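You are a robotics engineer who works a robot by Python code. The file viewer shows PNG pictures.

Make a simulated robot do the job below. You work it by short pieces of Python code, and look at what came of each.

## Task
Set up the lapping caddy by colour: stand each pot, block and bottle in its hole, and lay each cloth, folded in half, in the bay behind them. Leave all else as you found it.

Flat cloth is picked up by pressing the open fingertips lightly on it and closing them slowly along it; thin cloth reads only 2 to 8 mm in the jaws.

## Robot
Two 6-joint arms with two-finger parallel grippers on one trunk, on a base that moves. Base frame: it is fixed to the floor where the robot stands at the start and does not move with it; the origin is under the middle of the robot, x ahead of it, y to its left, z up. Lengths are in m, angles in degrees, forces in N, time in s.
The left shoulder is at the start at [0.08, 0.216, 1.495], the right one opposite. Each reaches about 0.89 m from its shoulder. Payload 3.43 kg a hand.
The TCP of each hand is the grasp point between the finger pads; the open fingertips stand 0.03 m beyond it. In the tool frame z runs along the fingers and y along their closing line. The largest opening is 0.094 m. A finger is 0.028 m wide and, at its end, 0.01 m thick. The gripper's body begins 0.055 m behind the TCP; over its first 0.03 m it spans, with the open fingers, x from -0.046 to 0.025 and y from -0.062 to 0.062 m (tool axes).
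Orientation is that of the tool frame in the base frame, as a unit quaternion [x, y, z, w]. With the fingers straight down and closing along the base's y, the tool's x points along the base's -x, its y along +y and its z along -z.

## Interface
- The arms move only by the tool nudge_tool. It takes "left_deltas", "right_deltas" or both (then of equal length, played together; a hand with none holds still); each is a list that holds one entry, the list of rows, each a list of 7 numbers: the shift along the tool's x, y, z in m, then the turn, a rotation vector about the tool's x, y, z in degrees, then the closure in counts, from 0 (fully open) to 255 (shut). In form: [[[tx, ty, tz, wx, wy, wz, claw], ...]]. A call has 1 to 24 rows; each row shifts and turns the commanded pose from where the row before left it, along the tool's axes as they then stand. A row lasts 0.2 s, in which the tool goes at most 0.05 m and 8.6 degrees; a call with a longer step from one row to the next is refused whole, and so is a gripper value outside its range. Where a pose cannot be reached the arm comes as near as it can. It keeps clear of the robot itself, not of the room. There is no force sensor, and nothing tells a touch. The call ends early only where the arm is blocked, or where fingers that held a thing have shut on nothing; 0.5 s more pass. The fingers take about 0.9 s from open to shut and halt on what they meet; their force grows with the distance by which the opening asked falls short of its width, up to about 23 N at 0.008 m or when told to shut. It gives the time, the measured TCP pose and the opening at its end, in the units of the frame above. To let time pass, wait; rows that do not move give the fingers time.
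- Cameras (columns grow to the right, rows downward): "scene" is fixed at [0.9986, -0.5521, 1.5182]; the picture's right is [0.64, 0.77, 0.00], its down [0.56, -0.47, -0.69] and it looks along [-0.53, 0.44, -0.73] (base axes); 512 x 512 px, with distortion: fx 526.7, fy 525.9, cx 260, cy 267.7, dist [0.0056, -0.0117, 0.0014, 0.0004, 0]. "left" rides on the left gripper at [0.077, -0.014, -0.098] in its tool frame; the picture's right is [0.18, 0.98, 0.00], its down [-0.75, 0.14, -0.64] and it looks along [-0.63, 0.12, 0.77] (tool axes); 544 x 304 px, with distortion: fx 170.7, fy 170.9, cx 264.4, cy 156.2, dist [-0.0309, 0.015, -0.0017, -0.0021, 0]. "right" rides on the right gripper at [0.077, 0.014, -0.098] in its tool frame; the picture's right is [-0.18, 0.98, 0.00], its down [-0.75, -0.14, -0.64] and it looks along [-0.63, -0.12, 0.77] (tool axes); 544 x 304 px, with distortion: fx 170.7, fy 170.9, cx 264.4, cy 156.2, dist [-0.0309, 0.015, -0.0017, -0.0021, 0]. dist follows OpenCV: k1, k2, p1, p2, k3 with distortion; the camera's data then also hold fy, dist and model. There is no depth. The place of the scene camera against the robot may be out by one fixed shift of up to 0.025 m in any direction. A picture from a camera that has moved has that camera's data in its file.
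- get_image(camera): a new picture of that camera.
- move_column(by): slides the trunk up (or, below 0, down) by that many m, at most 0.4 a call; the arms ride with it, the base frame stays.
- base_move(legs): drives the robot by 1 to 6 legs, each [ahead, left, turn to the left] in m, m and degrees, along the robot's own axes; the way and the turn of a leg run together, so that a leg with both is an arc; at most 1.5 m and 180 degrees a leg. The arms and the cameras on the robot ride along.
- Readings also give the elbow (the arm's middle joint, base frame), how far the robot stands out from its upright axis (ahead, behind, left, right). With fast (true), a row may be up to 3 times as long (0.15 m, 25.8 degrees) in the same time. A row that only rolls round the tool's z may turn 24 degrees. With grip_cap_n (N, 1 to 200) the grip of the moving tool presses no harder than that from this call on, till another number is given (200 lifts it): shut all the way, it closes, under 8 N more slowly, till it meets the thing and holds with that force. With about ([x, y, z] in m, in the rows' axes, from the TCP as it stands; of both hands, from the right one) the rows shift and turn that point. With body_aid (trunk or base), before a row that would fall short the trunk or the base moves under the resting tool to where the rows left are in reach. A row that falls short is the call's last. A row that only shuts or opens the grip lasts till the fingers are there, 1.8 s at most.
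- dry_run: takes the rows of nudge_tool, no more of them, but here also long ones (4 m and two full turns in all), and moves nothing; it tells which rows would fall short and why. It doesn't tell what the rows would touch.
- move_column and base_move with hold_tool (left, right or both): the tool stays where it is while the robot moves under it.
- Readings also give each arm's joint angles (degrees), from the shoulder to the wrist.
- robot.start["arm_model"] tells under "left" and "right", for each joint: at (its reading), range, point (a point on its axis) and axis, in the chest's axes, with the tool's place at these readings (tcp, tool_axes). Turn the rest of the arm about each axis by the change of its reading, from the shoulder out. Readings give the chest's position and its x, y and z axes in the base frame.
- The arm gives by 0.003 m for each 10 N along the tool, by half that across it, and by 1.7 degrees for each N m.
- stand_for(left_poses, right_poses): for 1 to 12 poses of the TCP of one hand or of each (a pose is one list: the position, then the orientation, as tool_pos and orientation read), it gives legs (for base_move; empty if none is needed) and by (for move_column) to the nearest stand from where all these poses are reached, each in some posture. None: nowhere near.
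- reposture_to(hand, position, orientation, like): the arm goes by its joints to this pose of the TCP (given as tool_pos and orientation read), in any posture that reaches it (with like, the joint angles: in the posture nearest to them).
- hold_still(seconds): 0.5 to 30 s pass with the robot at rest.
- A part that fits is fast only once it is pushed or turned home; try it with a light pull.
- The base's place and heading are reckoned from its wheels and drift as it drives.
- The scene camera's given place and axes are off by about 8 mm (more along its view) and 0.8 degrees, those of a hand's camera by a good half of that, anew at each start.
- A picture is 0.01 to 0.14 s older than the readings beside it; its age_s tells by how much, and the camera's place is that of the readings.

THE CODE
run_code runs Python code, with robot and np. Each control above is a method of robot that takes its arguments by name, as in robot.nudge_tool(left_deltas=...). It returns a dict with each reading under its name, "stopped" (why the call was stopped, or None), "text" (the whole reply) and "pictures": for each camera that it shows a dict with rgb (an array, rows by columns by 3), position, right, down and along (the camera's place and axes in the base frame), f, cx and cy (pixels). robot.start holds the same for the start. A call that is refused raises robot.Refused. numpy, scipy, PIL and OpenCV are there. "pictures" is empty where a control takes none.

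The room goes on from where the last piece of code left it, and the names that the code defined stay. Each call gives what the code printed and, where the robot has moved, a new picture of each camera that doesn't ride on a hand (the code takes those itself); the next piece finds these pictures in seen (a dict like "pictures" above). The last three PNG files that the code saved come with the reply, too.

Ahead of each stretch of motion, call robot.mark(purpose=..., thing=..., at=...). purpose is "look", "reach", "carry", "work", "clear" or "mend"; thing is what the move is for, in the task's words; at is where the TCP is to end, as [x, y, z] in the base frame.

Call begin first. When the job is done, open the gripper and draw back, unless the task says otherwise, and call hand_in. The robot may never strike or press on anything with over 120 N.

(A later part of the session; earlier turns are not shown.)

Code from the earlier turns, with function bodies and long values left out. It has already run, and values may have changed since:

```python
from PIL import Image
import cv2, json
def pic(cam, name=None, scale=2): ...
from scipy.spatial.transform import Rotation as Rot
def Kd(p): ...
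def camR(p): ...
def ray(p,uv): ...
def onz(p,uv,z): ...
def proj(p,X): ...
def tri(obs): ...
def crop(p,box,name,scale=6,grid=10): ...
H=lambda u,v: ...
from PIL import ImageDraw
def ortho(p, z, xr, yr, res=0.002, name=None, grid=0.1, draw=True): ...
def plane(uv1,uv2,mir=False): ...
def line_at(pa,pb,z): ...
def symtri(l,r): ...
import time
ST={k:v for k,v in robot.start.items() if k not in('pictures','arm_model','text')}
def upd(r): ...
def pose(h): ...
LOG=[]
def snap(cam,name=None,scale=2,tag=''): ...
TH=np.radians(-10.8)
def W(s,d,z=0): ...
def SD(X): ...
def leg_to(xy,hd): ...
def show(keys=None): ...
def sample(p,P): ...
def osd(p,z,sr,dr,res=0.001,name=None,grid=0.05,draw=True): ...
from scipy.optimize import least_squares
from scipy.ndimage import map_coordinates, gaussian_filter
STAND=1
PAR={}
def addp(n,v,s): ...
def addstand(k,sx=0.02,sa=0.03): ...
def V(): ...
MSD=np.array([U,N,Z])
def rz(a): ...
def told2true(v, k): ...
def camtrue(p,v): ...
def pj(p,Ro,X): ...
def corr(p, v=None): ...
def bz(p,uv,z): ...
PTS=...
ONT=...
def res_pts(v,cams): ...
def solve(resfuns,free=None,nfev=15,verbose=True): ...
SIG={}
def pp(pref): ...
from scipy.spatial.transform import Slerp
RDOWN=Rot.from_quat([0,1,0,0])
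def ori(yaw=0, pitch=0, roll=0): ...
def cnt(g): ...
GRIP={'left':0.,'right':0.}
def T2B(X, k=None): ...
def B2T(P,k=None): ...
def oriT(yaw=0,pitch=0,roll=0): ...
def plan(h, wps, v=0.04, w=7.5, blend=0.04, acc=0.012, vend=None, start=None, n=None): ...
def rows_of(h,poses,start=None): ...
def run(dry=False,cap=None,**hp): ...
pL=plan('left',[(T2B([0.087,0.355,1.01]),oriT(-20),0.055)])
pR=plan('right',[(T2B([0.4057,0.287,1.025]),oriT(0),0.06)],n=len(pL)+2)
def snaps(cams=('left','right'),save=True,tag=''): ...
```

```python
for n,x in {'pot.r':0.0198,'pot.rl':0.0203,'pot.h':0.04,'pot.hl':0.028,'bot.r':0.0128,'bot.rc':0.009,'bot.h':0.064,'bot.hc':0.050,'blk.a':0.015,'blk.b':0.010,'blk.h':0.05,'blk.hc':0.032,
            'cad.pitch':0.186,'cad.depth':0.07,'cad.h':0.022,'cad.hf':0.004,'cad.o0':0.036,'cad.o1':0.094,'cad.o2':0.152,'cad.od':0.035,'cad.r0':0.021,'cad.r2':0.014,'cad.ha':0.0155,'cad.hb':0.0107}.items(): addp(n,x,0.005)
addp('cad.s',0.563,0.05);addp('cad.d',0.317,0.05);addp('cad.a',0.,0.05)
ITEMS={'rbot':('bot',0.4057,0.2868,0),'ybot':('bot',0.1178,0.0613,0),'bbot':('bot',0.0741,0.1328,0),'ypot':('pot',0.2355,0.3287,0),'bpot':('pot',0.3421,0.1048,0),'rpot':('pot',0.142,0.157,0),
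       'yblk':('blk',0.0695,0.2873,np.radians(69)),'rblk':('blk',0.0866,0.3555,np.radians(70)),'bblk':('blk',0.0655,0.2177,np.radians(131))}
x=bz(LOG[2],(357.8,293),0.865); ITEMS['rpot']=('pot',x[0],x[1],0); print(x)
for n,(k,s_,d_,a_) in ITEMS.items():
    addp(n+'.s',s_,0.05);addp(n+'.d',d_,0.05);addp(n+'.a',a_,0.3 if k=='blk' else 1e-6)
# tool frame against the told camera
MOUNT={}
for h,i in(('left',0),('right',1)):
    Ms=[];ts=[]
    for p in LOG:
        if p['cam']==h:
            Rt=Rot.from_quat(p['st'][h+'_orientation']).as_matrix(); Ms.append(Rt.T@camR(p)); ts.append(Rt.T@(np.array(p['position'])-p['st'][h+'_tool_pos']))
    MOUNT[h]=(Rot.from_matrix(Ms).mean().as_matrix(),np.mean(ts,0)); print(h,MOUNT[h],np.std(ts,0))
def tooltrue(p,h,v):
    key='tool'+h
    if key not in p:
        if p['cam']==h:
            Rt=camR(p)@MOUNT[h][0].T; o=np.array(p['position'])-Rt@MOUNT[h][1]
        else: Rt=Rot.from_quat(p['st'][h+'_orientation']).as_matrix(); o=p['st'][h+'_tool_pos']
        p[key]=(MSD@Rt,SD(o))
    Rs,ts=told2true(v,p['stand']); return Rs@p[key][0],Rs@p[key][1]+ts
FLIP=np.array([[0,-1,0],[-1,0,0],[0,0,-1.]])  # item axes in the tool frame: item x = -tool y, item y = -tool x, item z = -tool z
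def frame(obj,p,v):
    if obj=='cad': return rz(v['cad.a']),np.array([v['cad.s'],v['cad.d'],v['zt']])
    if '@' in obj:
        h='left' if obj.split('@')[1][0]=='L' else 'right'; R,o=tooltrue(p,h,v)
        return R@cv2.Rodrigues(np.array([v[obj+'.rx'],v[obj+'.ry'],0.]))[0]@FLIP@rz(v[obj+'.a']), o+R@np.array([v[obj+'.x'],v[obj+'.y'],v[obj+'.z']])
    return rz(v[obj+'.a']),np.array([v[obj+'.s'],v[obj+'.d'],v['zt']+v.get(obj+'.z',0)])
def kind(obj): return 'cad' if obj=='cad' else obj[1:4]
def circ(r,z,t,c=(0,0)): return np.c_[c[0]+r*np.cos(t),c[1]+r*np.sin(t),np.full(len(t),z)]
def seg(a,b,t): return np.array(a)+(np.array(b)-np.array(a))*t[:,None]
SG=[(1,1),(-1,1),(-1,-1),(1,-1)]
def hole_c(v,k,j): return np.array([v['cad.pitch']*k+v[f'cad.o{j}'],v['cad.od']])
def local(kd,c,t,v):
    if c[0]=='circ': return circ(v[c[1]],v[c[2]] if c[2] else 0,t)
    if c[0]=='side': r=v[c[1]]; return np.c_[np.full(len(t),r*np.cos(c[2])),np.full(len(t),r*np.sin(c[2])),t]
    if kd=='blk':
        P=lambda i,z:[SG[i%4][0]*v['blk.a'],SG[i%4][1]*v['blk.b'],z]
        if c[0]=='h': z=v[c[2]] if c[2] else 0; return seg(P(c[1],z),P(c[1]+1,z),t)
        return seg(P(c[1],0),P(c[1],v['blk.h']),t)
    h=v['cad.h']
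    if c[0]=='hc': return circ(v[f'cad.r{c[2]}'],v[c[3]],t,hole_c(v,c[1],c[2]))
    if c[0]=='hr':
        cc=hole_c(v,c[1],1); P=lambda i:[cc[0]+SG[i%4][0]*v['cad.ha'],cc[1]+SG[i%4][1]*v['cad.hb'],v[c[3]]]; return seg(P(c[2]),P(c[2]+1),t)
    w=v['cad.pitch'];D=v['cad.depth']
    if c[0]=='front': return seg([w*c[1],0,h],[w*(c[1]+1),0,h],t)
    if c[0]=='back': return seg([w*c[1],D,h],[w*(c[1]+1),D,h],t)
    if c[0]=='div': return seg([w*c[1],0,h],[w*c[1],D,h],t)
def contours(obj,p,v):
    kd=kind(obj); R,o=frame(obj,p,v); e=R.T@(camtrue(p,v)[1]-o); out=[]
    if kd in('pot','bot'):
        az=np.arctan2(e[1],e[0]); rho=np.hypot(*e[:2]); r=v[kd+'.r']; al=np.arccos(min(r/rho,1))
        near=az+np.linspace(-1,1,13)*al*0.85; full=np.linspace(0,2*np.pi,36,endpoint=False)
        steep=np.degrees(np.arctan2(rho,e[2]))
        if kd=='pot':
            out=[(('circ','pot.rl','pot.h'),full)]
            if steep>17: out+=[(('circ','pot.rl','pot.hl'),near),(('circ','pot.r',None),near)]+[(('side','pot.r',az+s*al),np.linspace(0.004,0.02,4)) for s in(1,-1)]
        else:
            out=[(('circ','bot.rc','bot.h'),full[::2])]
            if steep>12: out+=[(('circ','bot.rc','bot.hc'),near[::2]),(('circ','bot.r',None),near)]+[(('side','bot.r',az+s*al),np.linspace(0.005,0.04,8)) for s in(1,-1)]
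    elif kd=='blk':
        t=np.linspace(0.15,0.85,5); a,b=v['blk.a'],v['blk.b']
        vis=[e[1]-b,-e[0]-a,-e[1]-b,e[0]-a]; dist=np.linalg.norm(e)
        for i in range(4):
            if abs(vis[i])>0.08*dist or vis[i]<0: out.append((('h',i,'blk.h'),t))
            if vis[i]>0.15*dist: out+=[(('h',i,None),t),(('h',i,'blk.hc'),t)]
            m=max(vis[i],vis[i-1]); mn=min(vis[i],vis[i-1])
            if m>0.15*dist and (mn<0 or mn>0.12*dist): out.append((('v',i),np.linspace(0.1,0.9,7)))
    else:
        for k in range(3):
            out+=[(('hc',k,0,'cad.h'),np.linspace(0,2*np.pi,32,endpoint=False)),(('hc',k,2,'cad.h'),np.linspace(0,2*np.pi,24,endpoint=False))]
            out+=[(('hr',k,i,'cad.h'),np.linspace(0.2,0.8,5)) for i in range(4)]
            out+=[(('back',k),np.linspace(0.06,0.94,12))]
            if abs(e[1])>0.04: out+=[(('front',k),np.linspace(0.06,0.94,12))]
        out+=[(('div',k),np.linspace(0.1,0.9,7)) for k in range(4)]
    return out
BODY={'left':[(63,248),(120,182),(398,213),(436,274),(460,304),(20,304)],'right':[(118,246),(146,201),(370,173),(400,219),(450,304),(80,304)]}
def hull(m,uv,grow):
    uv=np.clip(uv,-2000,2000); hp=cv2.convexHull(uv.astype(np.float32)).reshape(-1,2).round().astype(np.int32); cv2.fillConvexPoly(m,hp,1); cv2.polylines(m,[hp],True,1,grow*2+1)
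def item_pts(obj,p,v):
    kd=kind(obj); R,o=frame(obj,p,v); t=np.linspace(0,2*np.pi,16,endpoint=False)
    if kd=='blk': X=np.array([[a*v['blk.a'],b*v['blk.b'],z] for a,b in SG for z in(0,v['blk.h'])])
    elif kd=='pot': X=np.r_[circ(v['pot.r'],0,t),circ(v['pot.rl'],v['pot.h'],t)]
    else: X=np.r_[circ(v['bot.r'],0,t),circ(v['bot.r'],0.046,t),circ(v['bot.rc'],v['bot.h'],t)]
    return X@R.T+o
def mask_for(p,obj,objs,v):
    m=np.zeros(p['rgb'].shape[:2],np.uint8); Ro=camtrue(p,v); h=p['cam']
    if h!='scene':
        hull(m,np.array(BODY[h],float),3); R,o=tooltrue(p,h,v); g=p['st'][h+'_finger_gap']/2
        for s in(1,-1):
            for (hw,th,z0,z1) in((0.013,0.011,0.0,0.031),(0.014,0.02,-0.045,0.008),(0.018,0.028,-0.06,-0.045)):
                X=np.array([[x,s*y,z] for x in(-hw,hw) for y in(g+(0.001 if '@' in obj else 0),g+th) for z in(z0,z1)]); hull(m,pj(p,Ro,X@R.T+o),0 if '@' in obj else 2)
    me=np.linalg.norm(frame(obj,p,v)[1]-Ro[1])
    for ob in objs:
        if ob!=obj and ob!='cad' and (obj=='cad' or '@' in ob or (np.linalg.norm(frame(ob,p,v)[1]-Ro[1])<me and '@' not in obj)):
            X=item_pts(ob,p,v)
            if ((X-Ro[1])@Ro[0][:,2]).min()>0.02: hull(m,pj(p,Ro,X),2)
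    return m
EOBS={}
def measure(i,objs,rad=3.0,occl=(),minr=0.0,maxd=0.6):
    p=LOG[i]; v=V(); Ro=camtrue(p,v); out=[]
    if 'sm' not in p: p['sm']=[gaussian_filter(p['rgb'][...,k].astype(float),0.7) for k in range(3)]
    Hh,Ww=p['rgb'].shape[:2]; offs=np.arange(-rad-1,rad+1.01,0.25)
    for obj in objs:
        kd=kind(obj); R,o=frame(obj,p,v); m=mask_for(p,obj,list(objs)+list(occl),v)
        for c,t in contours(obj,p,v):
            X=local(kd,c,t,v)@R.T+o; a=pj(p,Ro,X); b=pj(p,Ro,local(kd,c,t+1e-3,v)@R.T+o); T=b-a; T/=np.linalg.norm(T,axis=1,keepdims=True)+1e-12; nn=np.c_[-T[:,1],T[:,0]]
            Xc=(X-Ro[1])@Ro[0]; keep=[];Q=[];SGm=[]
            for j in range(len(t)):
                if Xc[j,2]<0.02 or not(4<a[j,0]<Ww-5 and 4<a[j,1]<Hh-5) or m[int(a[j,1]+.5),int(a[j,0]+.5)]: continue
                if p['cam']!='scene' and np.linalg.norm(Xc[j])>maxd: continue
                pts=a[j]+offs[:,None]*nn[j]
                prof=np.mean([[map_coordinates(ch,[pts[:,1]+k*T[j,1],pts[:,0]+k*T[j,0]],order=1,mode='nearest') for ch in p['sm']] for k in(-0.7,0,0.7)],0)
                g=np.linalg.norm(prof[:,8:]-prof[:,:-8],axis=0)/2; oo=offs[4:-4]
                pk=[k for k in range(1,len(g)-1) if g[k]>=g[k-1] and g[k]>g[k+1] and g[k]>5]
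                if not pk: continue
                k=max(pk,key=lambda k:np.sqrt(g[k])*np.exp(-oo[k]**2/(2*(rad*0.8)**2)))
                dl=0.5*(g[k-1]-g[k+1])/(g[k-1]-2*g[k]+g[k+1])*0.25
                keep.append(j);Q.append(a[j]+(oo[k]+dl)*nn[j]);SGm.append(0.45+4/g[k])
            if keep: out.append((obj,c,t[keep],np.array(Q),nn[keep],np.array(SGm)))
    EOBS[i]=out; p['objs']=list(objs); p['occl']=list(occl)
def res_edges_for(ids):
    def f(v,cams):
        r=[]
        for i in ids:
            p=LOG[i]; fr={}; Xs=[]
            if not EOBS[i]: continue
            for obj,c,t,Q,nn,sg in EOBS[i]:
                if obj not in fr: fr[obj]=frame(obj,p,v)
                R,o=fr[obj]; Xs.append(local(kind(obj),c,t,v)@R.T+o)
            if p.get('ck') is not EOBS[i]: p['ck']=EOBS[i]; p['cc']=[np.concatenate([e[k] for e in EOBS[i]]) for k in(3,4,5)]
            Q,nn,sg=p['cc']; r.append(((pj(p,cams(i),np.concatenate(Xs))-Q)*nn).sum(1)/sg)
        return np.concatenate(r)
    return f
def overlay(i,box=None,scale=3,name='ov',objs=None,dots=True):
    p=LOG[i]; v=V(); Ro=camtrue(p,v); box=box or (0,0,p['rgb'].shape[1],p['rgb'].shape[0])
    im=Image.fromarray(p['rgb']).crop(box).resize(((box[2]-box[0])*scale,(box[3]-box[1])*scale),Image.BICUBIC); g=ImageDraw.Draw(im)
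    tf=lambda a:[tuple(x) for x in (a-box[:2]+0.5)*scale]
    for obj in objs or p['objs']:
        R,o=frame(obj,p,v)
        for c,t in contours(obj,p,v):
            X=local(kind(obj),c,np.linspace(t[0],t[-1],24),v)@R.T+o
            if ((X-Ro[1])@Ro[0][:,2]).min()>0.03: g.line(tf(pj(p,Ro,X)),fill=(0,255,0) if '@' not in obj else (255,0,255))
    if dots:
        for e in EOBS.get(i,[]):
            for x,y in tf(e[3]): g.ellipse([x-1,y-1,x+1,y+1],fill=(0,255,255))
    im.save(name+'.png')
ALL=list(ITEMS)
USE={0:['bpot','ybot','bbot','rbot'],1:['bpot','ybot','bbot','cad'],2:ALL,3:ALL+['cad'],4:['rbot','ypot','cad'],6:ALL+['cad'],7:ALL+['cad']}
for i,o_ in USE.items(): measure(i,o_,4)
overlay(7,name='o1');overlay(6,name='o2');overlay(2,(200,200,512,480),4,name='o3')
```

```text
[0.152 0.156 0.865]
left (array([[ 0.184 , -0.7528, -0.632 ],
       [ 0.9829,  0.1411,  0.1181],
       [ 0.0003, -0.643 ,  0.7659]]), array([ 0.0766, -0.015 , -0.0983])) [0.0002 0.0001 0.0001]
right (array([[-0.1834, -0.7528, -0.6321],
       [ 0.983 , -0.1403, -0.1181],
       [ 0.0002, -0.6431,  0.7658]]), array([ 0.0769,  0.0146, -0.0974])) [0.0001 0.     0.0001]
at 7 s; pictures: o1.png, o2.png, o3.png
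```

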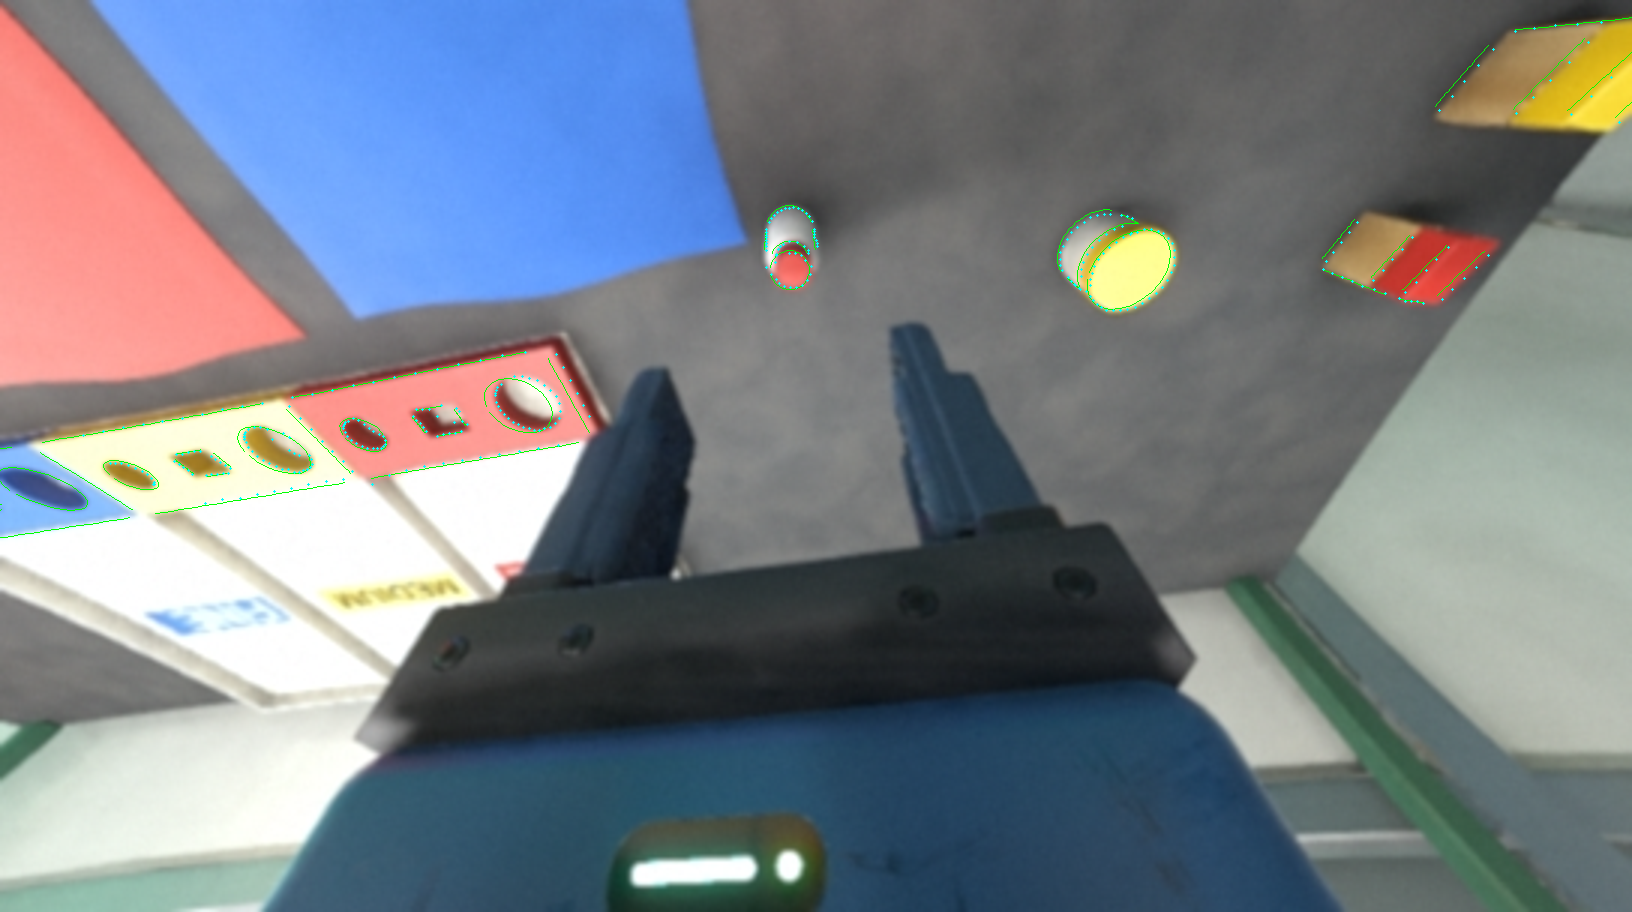

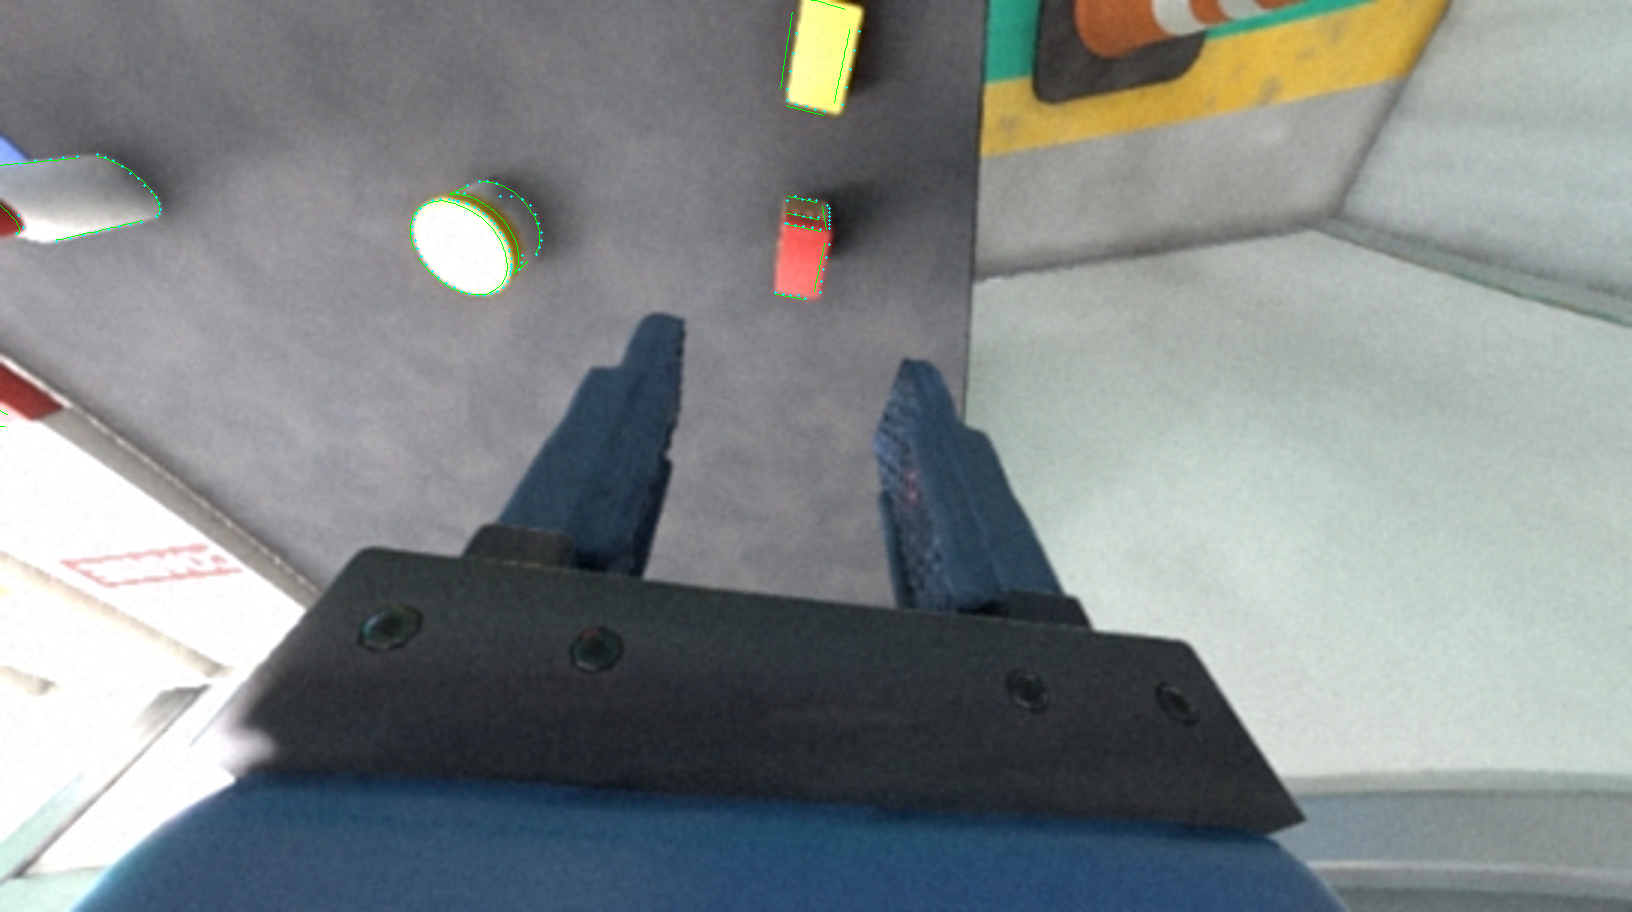

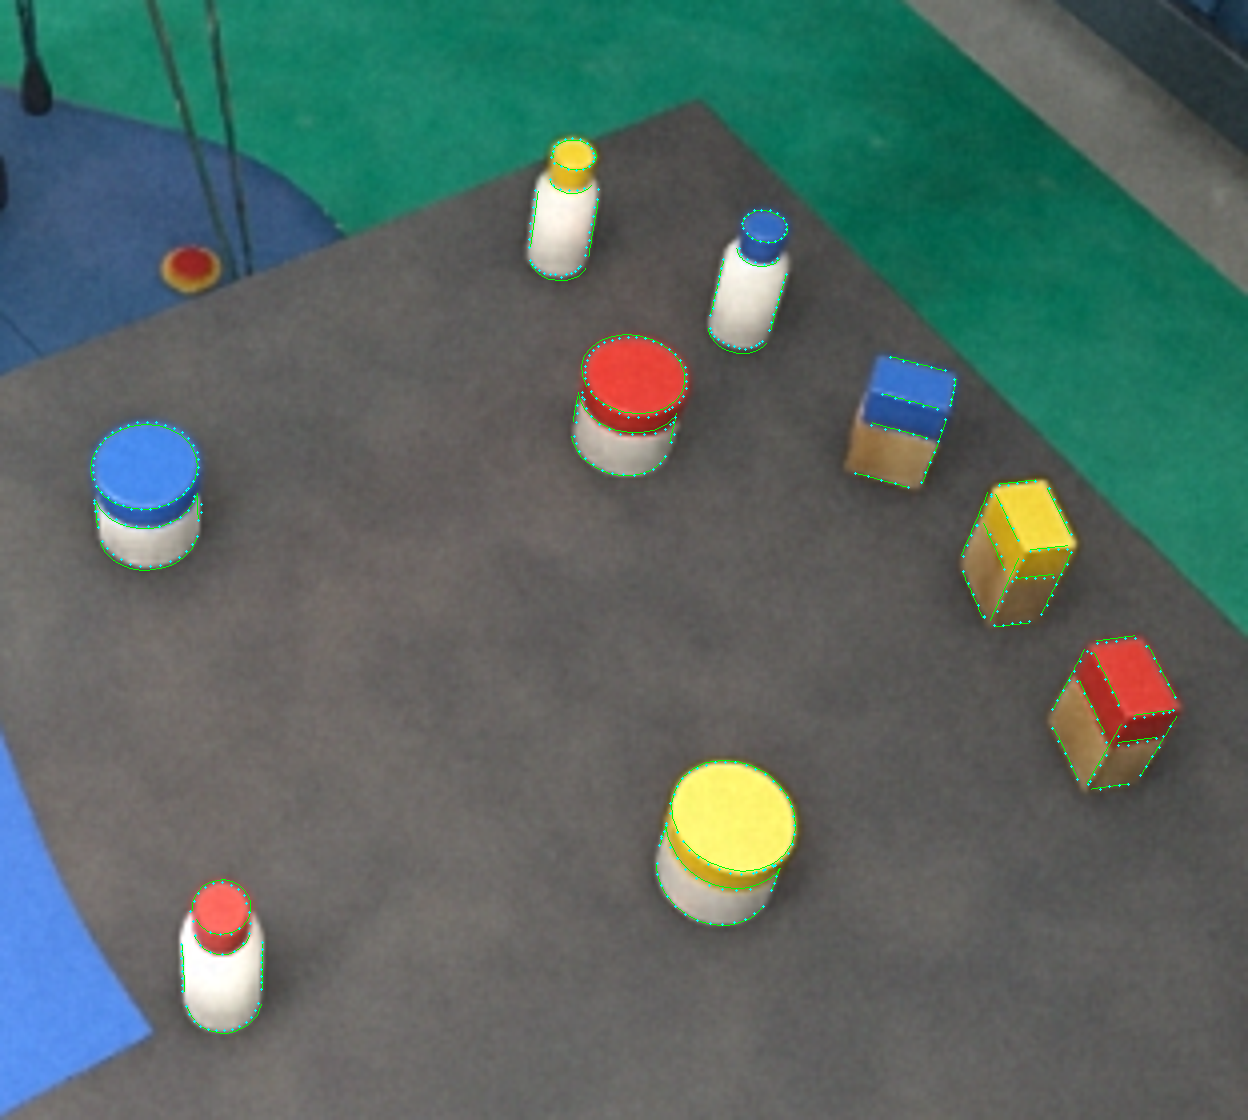

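```python
PTS['bc_fl'].update({7:(248,81.2)}); PTS['bc_fr']={7:(118.5,106),4:(288.7,124.5)}; PTS['rc_fl']={7:(101.5,112),4:(269.5,130)}
for n in('bc_fr','rc_fl'):
    X=SD(tri([(corr(LOG[i]),uv) for i,uv in PTS[n].items()])[0]); ONT[n]=0.002
    for k,x in zip('sdz',X): addp(f'P{n}.{k}',x,1.0)
for n in list(PTS):
    if n not in('corner','bc_fl','bc_nl','bc_nr','rc_fr','yc_fl','bc_fr','rc_fl'):
        del PTS[n]
        for k in 'sdz': del PAR[f'P{n}.{k}']
PAR['cad.s'][0]=0.560; PAR['cad.o0'][0]=0.036; PAR['cad.o1'][0]=0.097;PAR['cad.o2'][0]=0.155; PAR['cad.pitch'][0]=0.187
t0=time.time()
for rad in(4,3,2,2):
    for i,o_ in USE.items(): measure(i,o_,rad)
    solve([res_pts,res_edges_for(list(USE))],nfev=8)
print(time.time()-t0)
for x in('left','right','scene','st0','zt','pot','bot','blk','cad'): pp(x)
for n in ITEMS: pp(n)
overlay(7,(0,60,272,240),5,name='o1');overlay(3,name='o2');overlay(4,(80,70,544,220),3,name='o3')
```

```text
rms 0.6790513380719367 n 2031
rms 0.5661923227212418 n 1966
rms 0.49275668879029383 n 1952
rms 0.48819039906476613 n 1947
10.37339472770691
left.t0=0.0019(0.6)  left.r0=-0.0019(1.4)  left.t1=0.0022(1.9)  left.r1=0.0050(0.5)  left.t2=0.0093(2.2)  left.r2=-0.0022(0.5)
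right.t0=0.0028(0.6)  right.r0=0.0002(1.7)  right.t1=0.0042(1.9)  right.r1=-0.0001(0.6)  right.t2=-0.0040(2.1)  right.r2=0.0060(0.4)
scene.t0=0.0008(1.4)  scene.r0=-0.0134(1.7)  scene.t1=0.0007(2.4)  scene.r1=-0.0057(1.7)  scene.t2=0.0155(2.2)  scene.r2=-0.0089(0.9)
st0.s=0.0008(0.5)  st0.d=0.0022(0.5)  st0.a=0.0001(1.0)
zt=0.8249(2.8)
pot.r=0.0199(0.1)  pot.rl=0.0205(0.1)  pot.h=0.0389(0.2)  pot.hl=0.0267(0.2)
bot.r=0.0130(0.1)  bot.rc=0.0087(0.1)  bot.h=0.0620(0.2)  bot.hc=0.0482(0.3)
blk.a=0.0150(0.1)  blk.b=0.0102(0.1)  blk.h=0.0494(0.2)  blk.hc=0.0312(0.2)
cad.pitch=0.1901(0.2)  cad.depth=0.0693(0.3)  cad.h=0.0206(0.3)  cad.hf=0.0040(5.0)  cad.o0=0.0350(0.3)  cad.o1=0.0992(0.3)  cad.o2=0.1573(0.3)  cad.od=0.0351(0.2)  cad.r0=0.0203(0.1)  cad.r2=0.0125(0.2)  cad.ha=0.0154(0.2)  cad.hb=0.0105(0.2)  cad.s=0.5560(0.6)  cad.d=0.3204(0.8)  cad.a=-0.0005(0.9)
rbot.s=0.4030(0.6)  rbot.d=0.2908(0.7)  rbot.a=0.0000(0.0)
ybot.s=0.1137(0.8)  ybot.d=0.0624(0.9)  ybot.a=0.0000(0.0)
bbot.s=0.0686(0.8)  bbot.d=0.1345(0.8)  bbot.a=0.0000(0.0)
ypot.s=0.2316(0.6)  ypot.d=0.3331(0.7)  ypot.a=0.0000(0.0)
bpot.s=0.3384(0.7)  bpot.d=0.1083(0.9)  bpot.a=0.0000(0.0)
rpot.s=0.1477(0.7)  rpot.d=0.1607(0.8)  rpot.a=0.0000(0.0)
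yblk.s=0.0640(0.7)  yblk.d=0.2916(0.7)  yblk.a=1.2155(10.3)
rblk.s=0.0819(0.6)  rblk.d=0.3600(0.7)  rblk.a=1.2480(10.4)
bblk.s=0.0612(0.7)  bblk.d=0.2210(0.8)  bblk.a=2.2926(13.5)
at 7 s; pictures: o1.png, o2.png, o3.png
```

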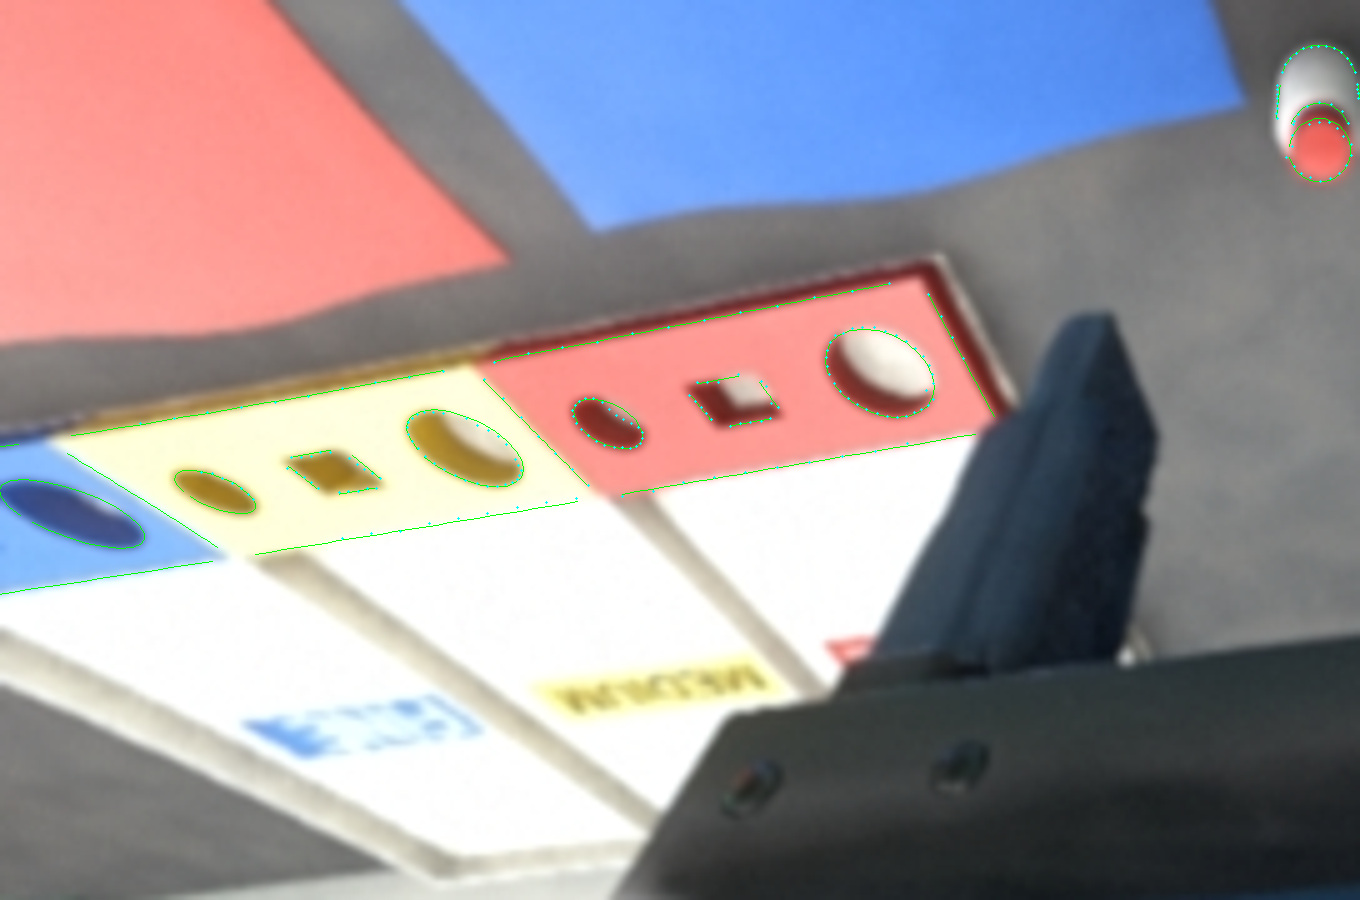

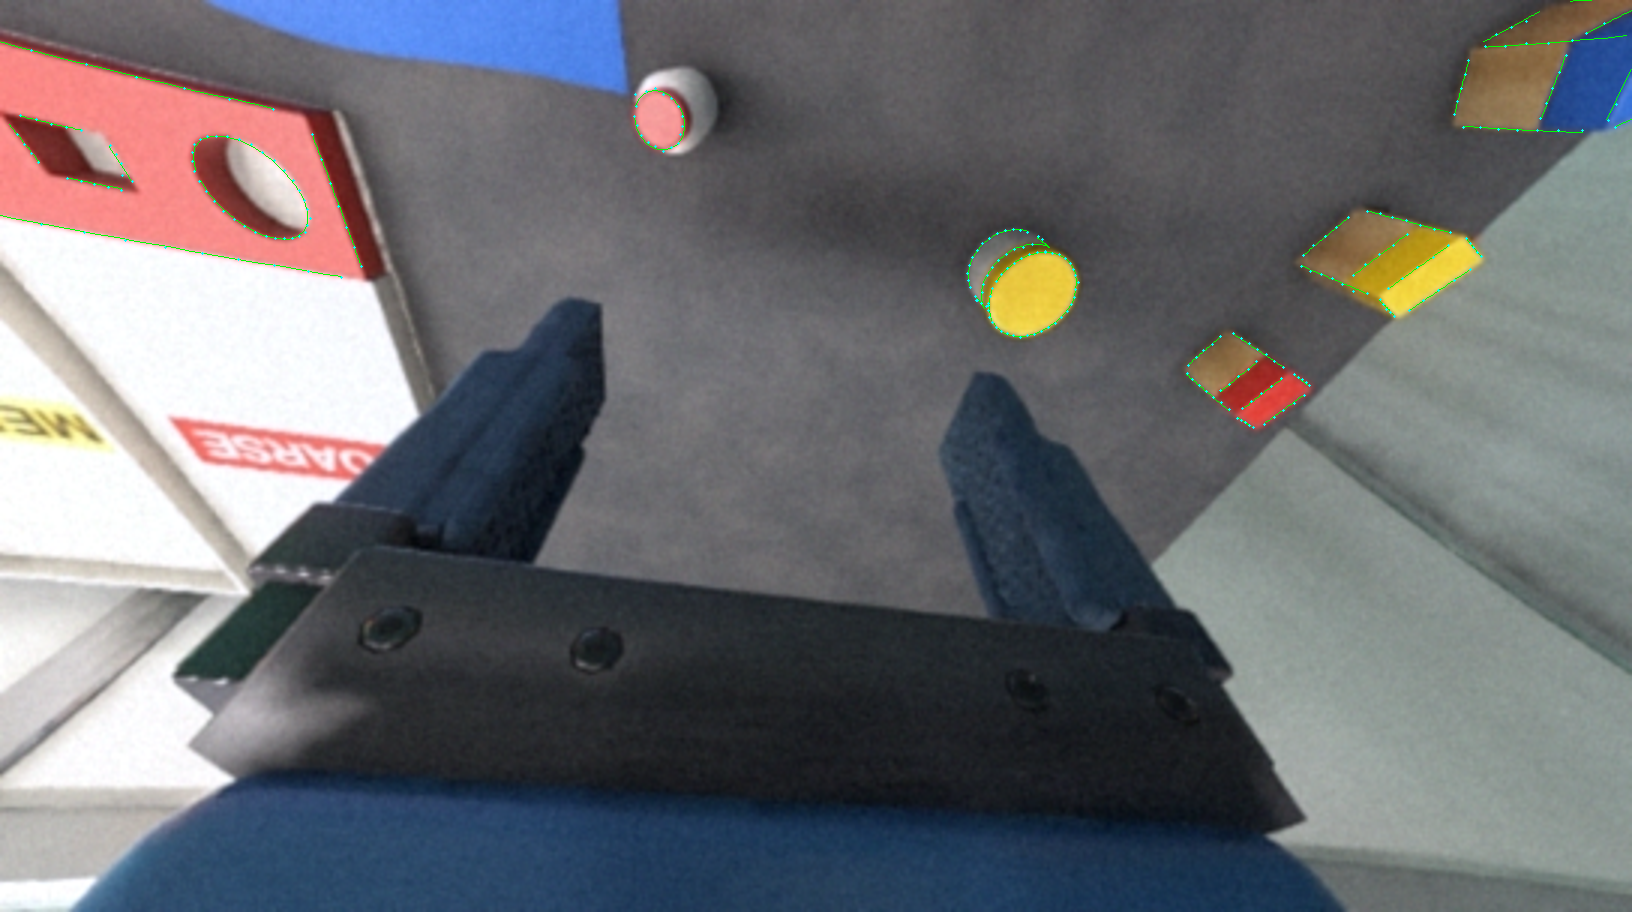

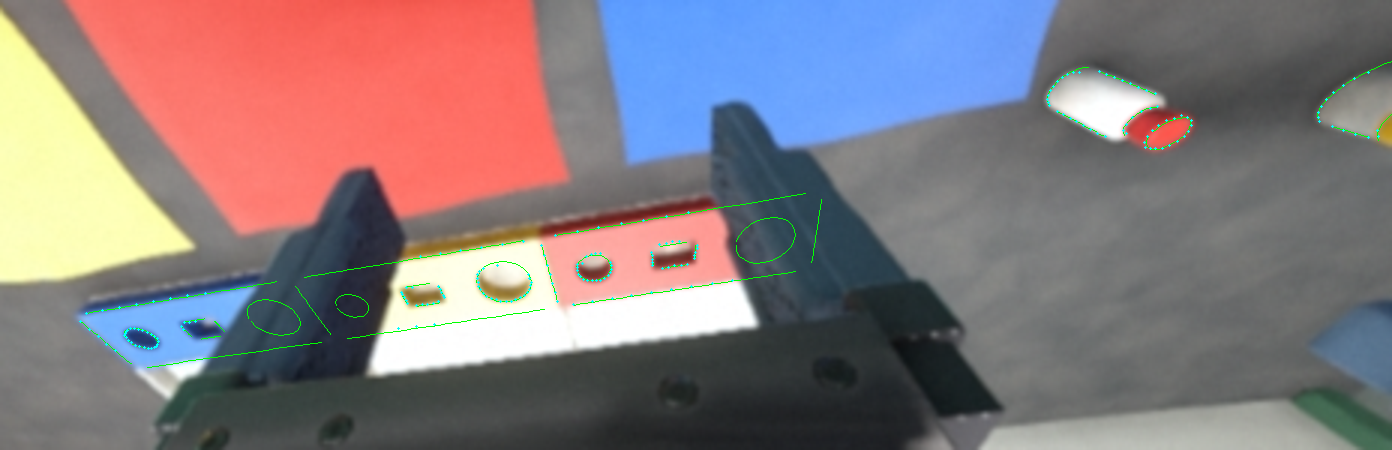

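```python
r=upd(robot.move_column(by=-0.085)); show()
pl,pr=snaps()
def fit(new,objs,rads=(4,2.5,2),ids=None,free=None,occl=()):
    for i in new: USE[i]=list(objs)
    for rad in rads:
        for i in new: measure(i,USE[i],rad,occl)
        solve([res_pts,res_edges_for(ids or list(USE))],free=free,nfev=8,verbose=rad==rads[-1])
fit([pl['id'],pr['id']],ALL+['cad'])
for x in('left','right','zt','pot','bot','blk','cad','rbot','rblk'): pp(x)
overlay(pl['id'],name='left');overlay(pr['id'],name='right')
```

```text
left sdz [0.0858 0.3548 0.9253] gap 0.054 q [10.6, 20.6, 0.0, 84.6, 0.1, -105.1, -29.9] elb [0.1394 0.0429 1.083 ]
right sdz [0.4049 0.2863 0.9408] gap 0.061 q [-26.1, 16.8, 0.0, 93.0, 0.1, -109.5, 25.5] elb [0.5388 0.004  1.073 ]
t 8.2 base [ 0.3828 -0.2032] -11.4 chest [0.2783, -0.2474, 1.4094] out [0.6, 0.38, 0.37, 0.33] stopped None
ids [('left', 9), ('right', 10)]
rms 0.49558114002747583 n 2357
left.t0=0.0023(0.5)  left.r0=-0.0004(0.9)  left.t1=0.0019(1.9)  left.r1=0.0049(0.5)  left.t2=0.0093(2.1)  left.r2=-0.0021(0.5)
right.t0=0.0025(0.5)  right.r0=0.0032(0.9)  right.t1=0.0045(1.9)  right.r1=0.0002(0.5)  right.t2=-0.0040(2.1)  right.r2=0.0060(0.4)
zt=0.8244(2.8)
pot.r=0.0199(0.1)  pot.rl=0.0205(0.0)  pot.h=0.0390(0.2)  pot.hl=0.0267(0.2)
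bot.r=0.0130(0.1)  bot.rc=0.0087(0.1)  bot.h=0.0621(0.2)  bot.hc=0.0483(0.2)
blk.a=0.0150(0.1)  blk.b=0.0103(0.1)  blk.h=0.0495(0.2)  blk.hc=0.0312(0.2)
cad.pitch=0.1901(0.2)  cad.depth=0.0692(0.2)  cad.h=0.0204(0.3)  cad.hf=0.0040(5.0)  cad.o0=0.0351(0.2)  cad.o1=0.0993(0.2)  cad.o2=0.1573(0.3)  cad.od=0.0351(0.1)  cad.r0=0.0202(0.1)  cad.r2=0.0126(0.1)  cad.ha=0.0154(0.2)  cad.hb=0.0105(0.1)  cad.s=0.5560(0.5)  cad.d=0.3198(0.7)  cad.a=-0.0005(0.8)
rbot.s=0.4027(0.5)  rbot.d=0.2902(0.7)  rbot.a=0.0000(0.0)
rblk.s=0.0814(0.5)  rblk.d=0.3595(0.6)  rblk.a=1.2433(9.1)
at 8 s; pictures: scene, left.png, right.png
```

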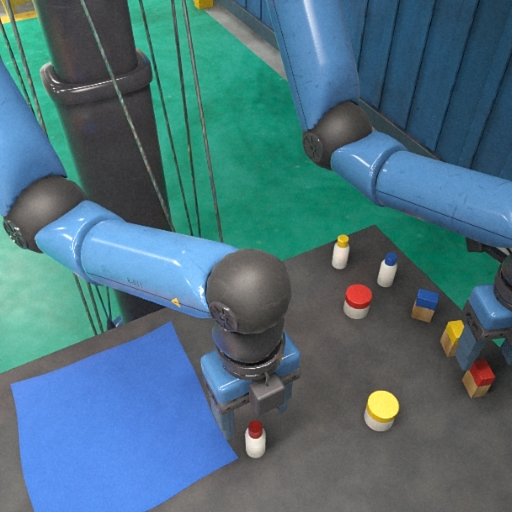

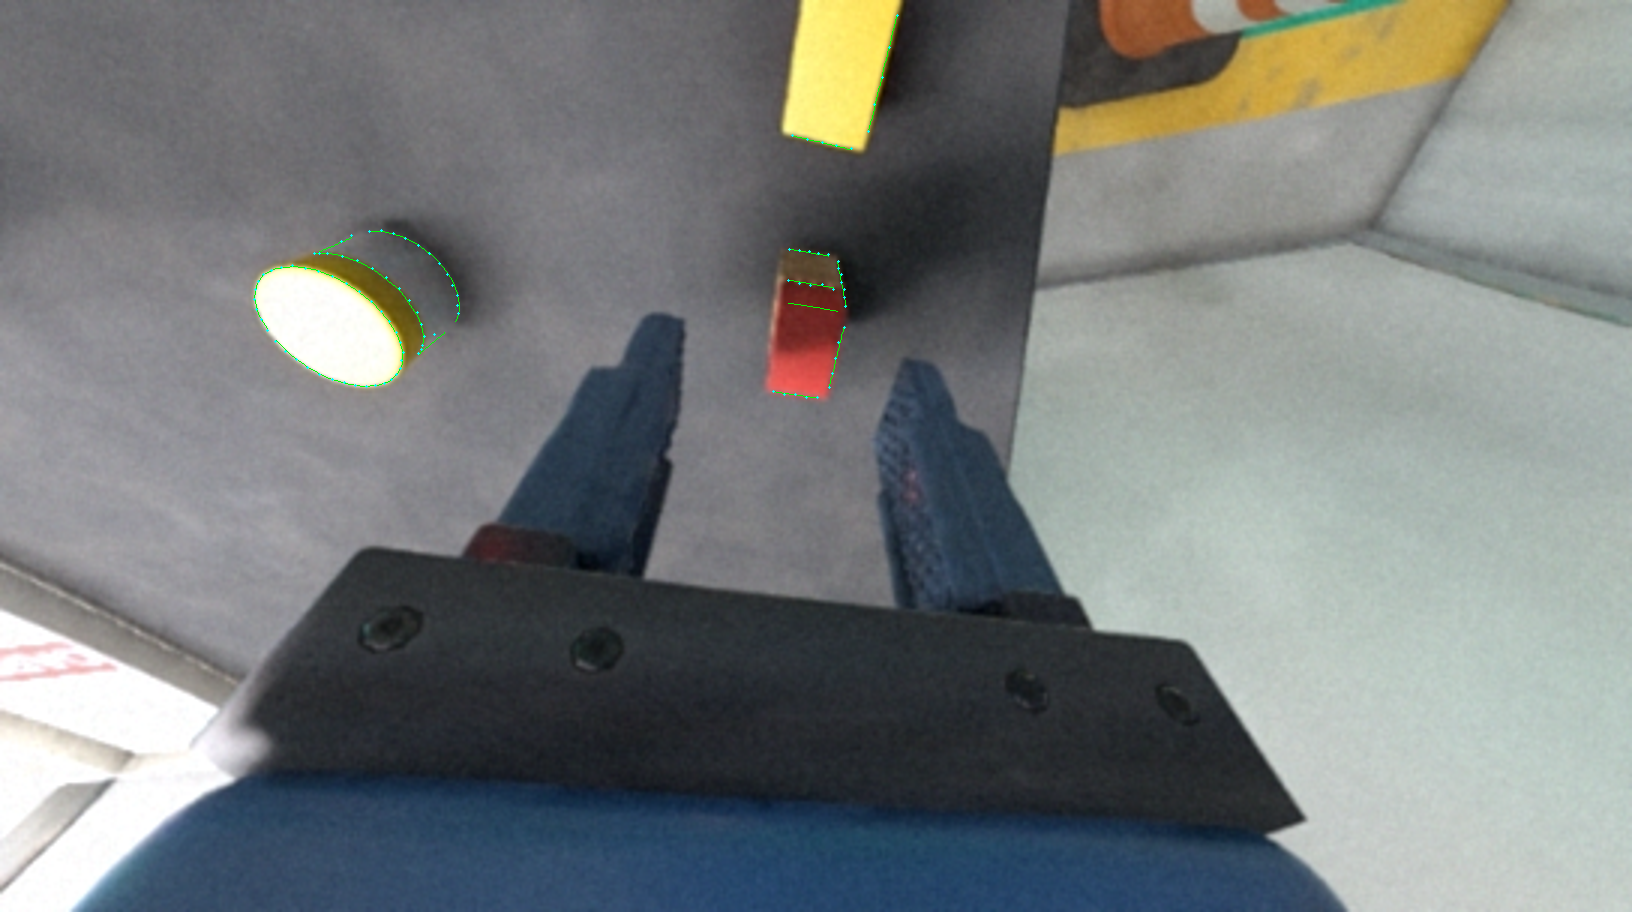

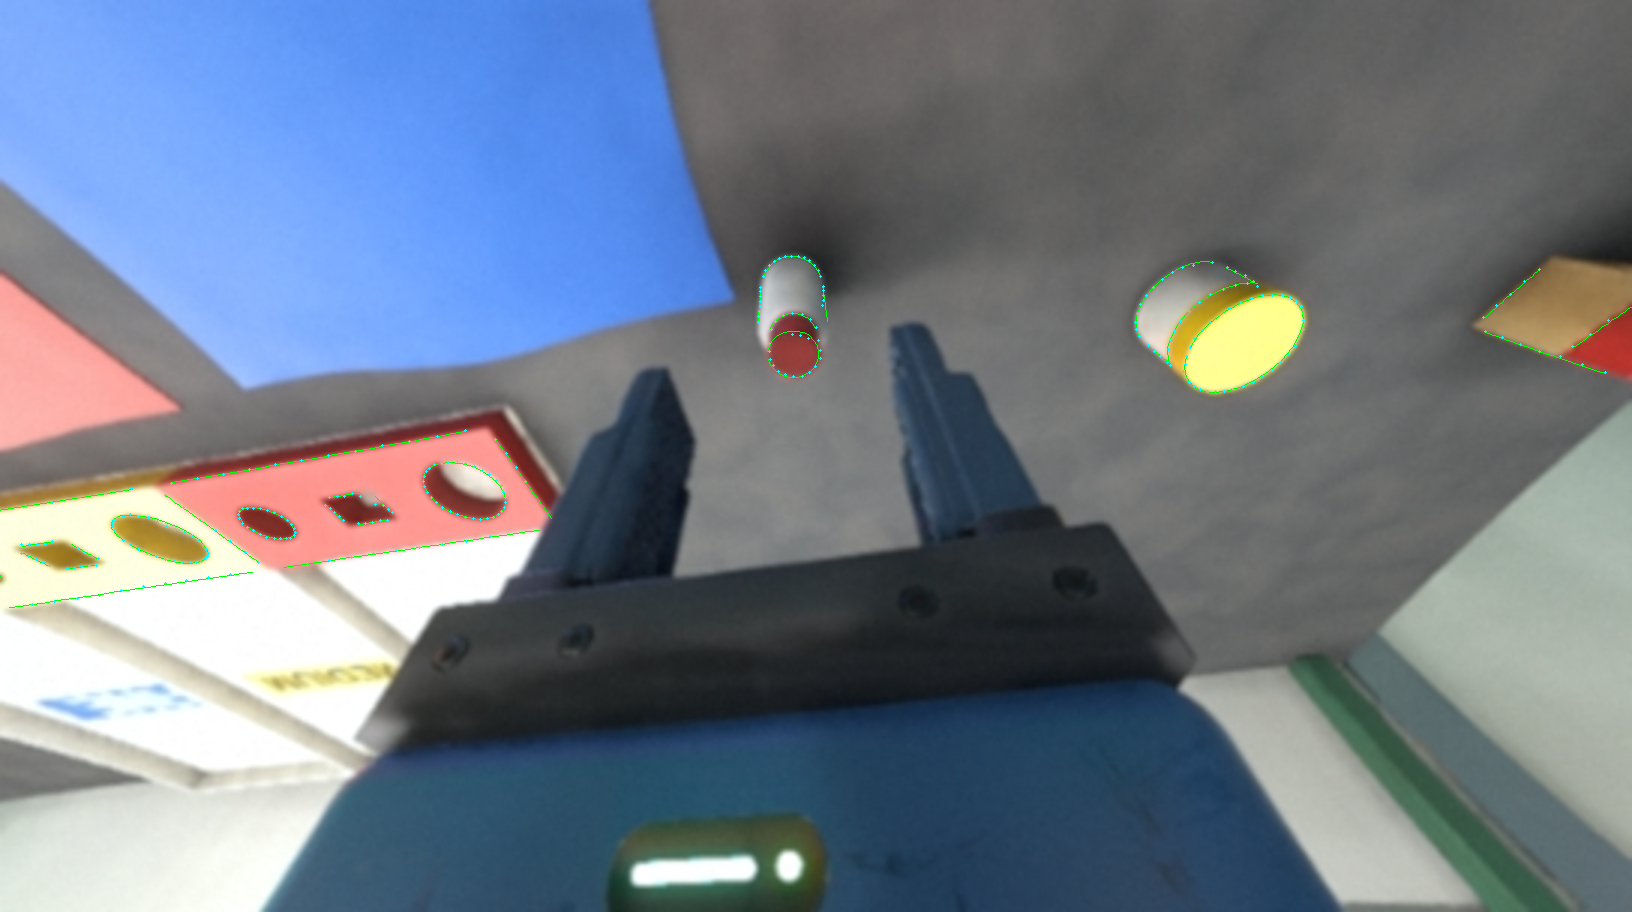

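```python
def tipcheck(i,uvs):
    p=LOG[i];h=p['cam'];v=V();R,o=tooltrue(p,h,v);Rc,oc=camtrue(p,v); q=corr(p)
    rays=[R.T@(MSD@x) for x in ray(q,uvs)]; oc=R.T@(oc-o)
    return oc,rays,p['st'][h+'_finger_gap']
for i,uvs in((3,[(200.3,100.7),(324,124.3)]),(9,[(228,106),(301,119.5)]),(4,[(203.5,125.5),(317.3,105)]),(10,[(221.5,122.5),(297,108.5)])):
    oc,rs,g=tipcheck(i,uvs); print(LOG[i]['cam'],g,oc,[oc+r*(0.03-oc[2])/r[2] for r in rs])
im=Image.new('RGB',(1600,800))
for k,(i,b) in enumerate(((3,(180,90,220,130)),(3,(305,110,345,150)),(9,(200,90,240,130)),(9,(285,105,325,145)),(4,(180,115,220,155)),(4,(305,95,345,135)),(10,(198,110,238,150)),(10,(285,95,325,135)))):
    crop(LOG[i],b,'tmp',10,5); im.paste(Image.open('tmp.png'),((k%4)*400,(k//4)*400))
im.save('c1.png')
```

```text
left 0.094 [ 0.0697 -0.0113 -0.0924] [array([ 0.0123, -0.0481,  0.03  ]), array([0.0111, 0.0497, 0.03  ])]
left 0.054 [ 0.0697 -0.0113 -0.0924] [array([ 0.012 , -0.0278,  0.03  ]), array([0.0116, 0.0298, 0.03  ])]
right 0.094 [ 0.0757  0.0169 -0.1033] [array([ 0.0113, -0.0497,  0.03  ]), array([0.0115, 0.0493, 0.03  ])]
right 0.061 [ 0.0757  0.0169 -0.1033] [array([ 0.011 , -0.0331,  0.03  ]), array([0.0116, 0.0327, 0.03  ])]
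at 8 s; pictures: tmp.png, c1.png
```

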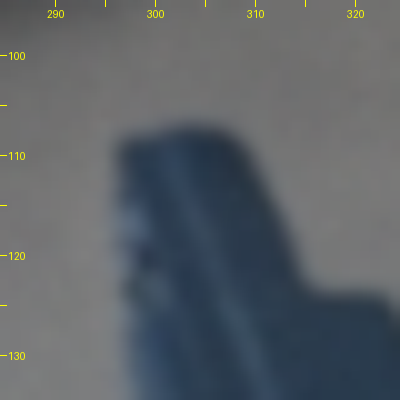

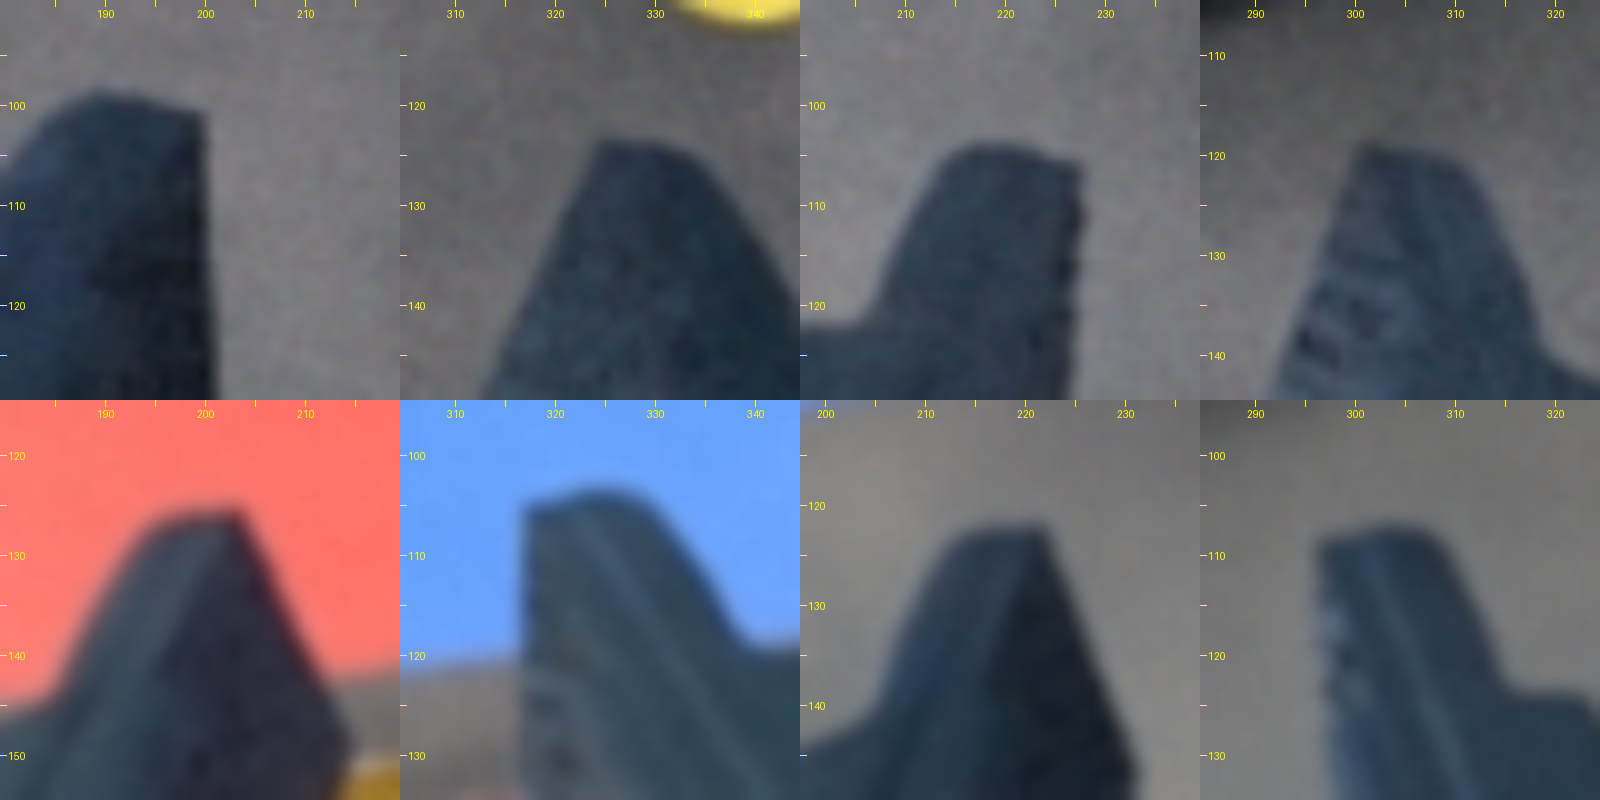

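```python
GZ={'bot':0.058,'pot':0.054,'blk':0.057}
def item_pose(n,dz=0,yaw=None):
    v=V(); k=kind(n)
    if yaw is None: yaw=np.degrees(v[n+'.a'])-90 if k=='blk' else 0
    return T2B([v[n+'.s'],v[n+'.d'],v['zt']+GZ[k]+dz]),oriT(yaw)
def shut(ps_,n=1,g=0.0): return ps_+[(ps_[-1][0],ps_[-1][1],cnt(g))]*n
def dwell(ps_,n=1): return ps_+[ps_[-1]]*n
pR=plan('right',[item_pose('rbot')],acc=0.008); pL=plan('left',[item_pose('rblk')],n=len(pR),acc=0.008)
robot.mark(purpose='reach',thing='red bottle and red block',at=pR[-1][0].tolist())
run(left=shut(dwell(pL)),right=shut(dwell(pR)),cap=10); show()
pl,pr=snaps()
```

```text
left at [0.0814 0.3593 0.8814] err mm [ 0.  -0.2  0. ] deg [-0.11  0.01  0.02] gap 0.0196 t 12.1 chest z 1.4094
right at [0.4028 0.2901 0.8816] err mm [ 0.  -0.1 -0.8] deg [-0.32 -0.26  0.36] gap 0.025 t 12.1 chest z 1.4094
left sdz [0.0814 0.3593 0.8814] gap 0.0196 q [11.0, 21.1, 0.0, 76.0, -0.1, -97.1, -28.9] elb [0.1381 0.0447 1.085 ]
right sdz [0.4028 0.2901 0.8816] gap 0.025 q [-26.2, 16.7, 0.0, 82.5, -0.1, -99.6, 25.1] elb [0.539 0.003 1.073]
t 12.1 base [ 0.3828 -0.2032] -11.4 chest [0.278, -0.2474, 1.4094] out [0.6, 0.38, 0.37, 0.33] stopped None
ids [('left', 11), ('right', 12)]
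at 12 s; pictures: scene, left.png, right.png
```

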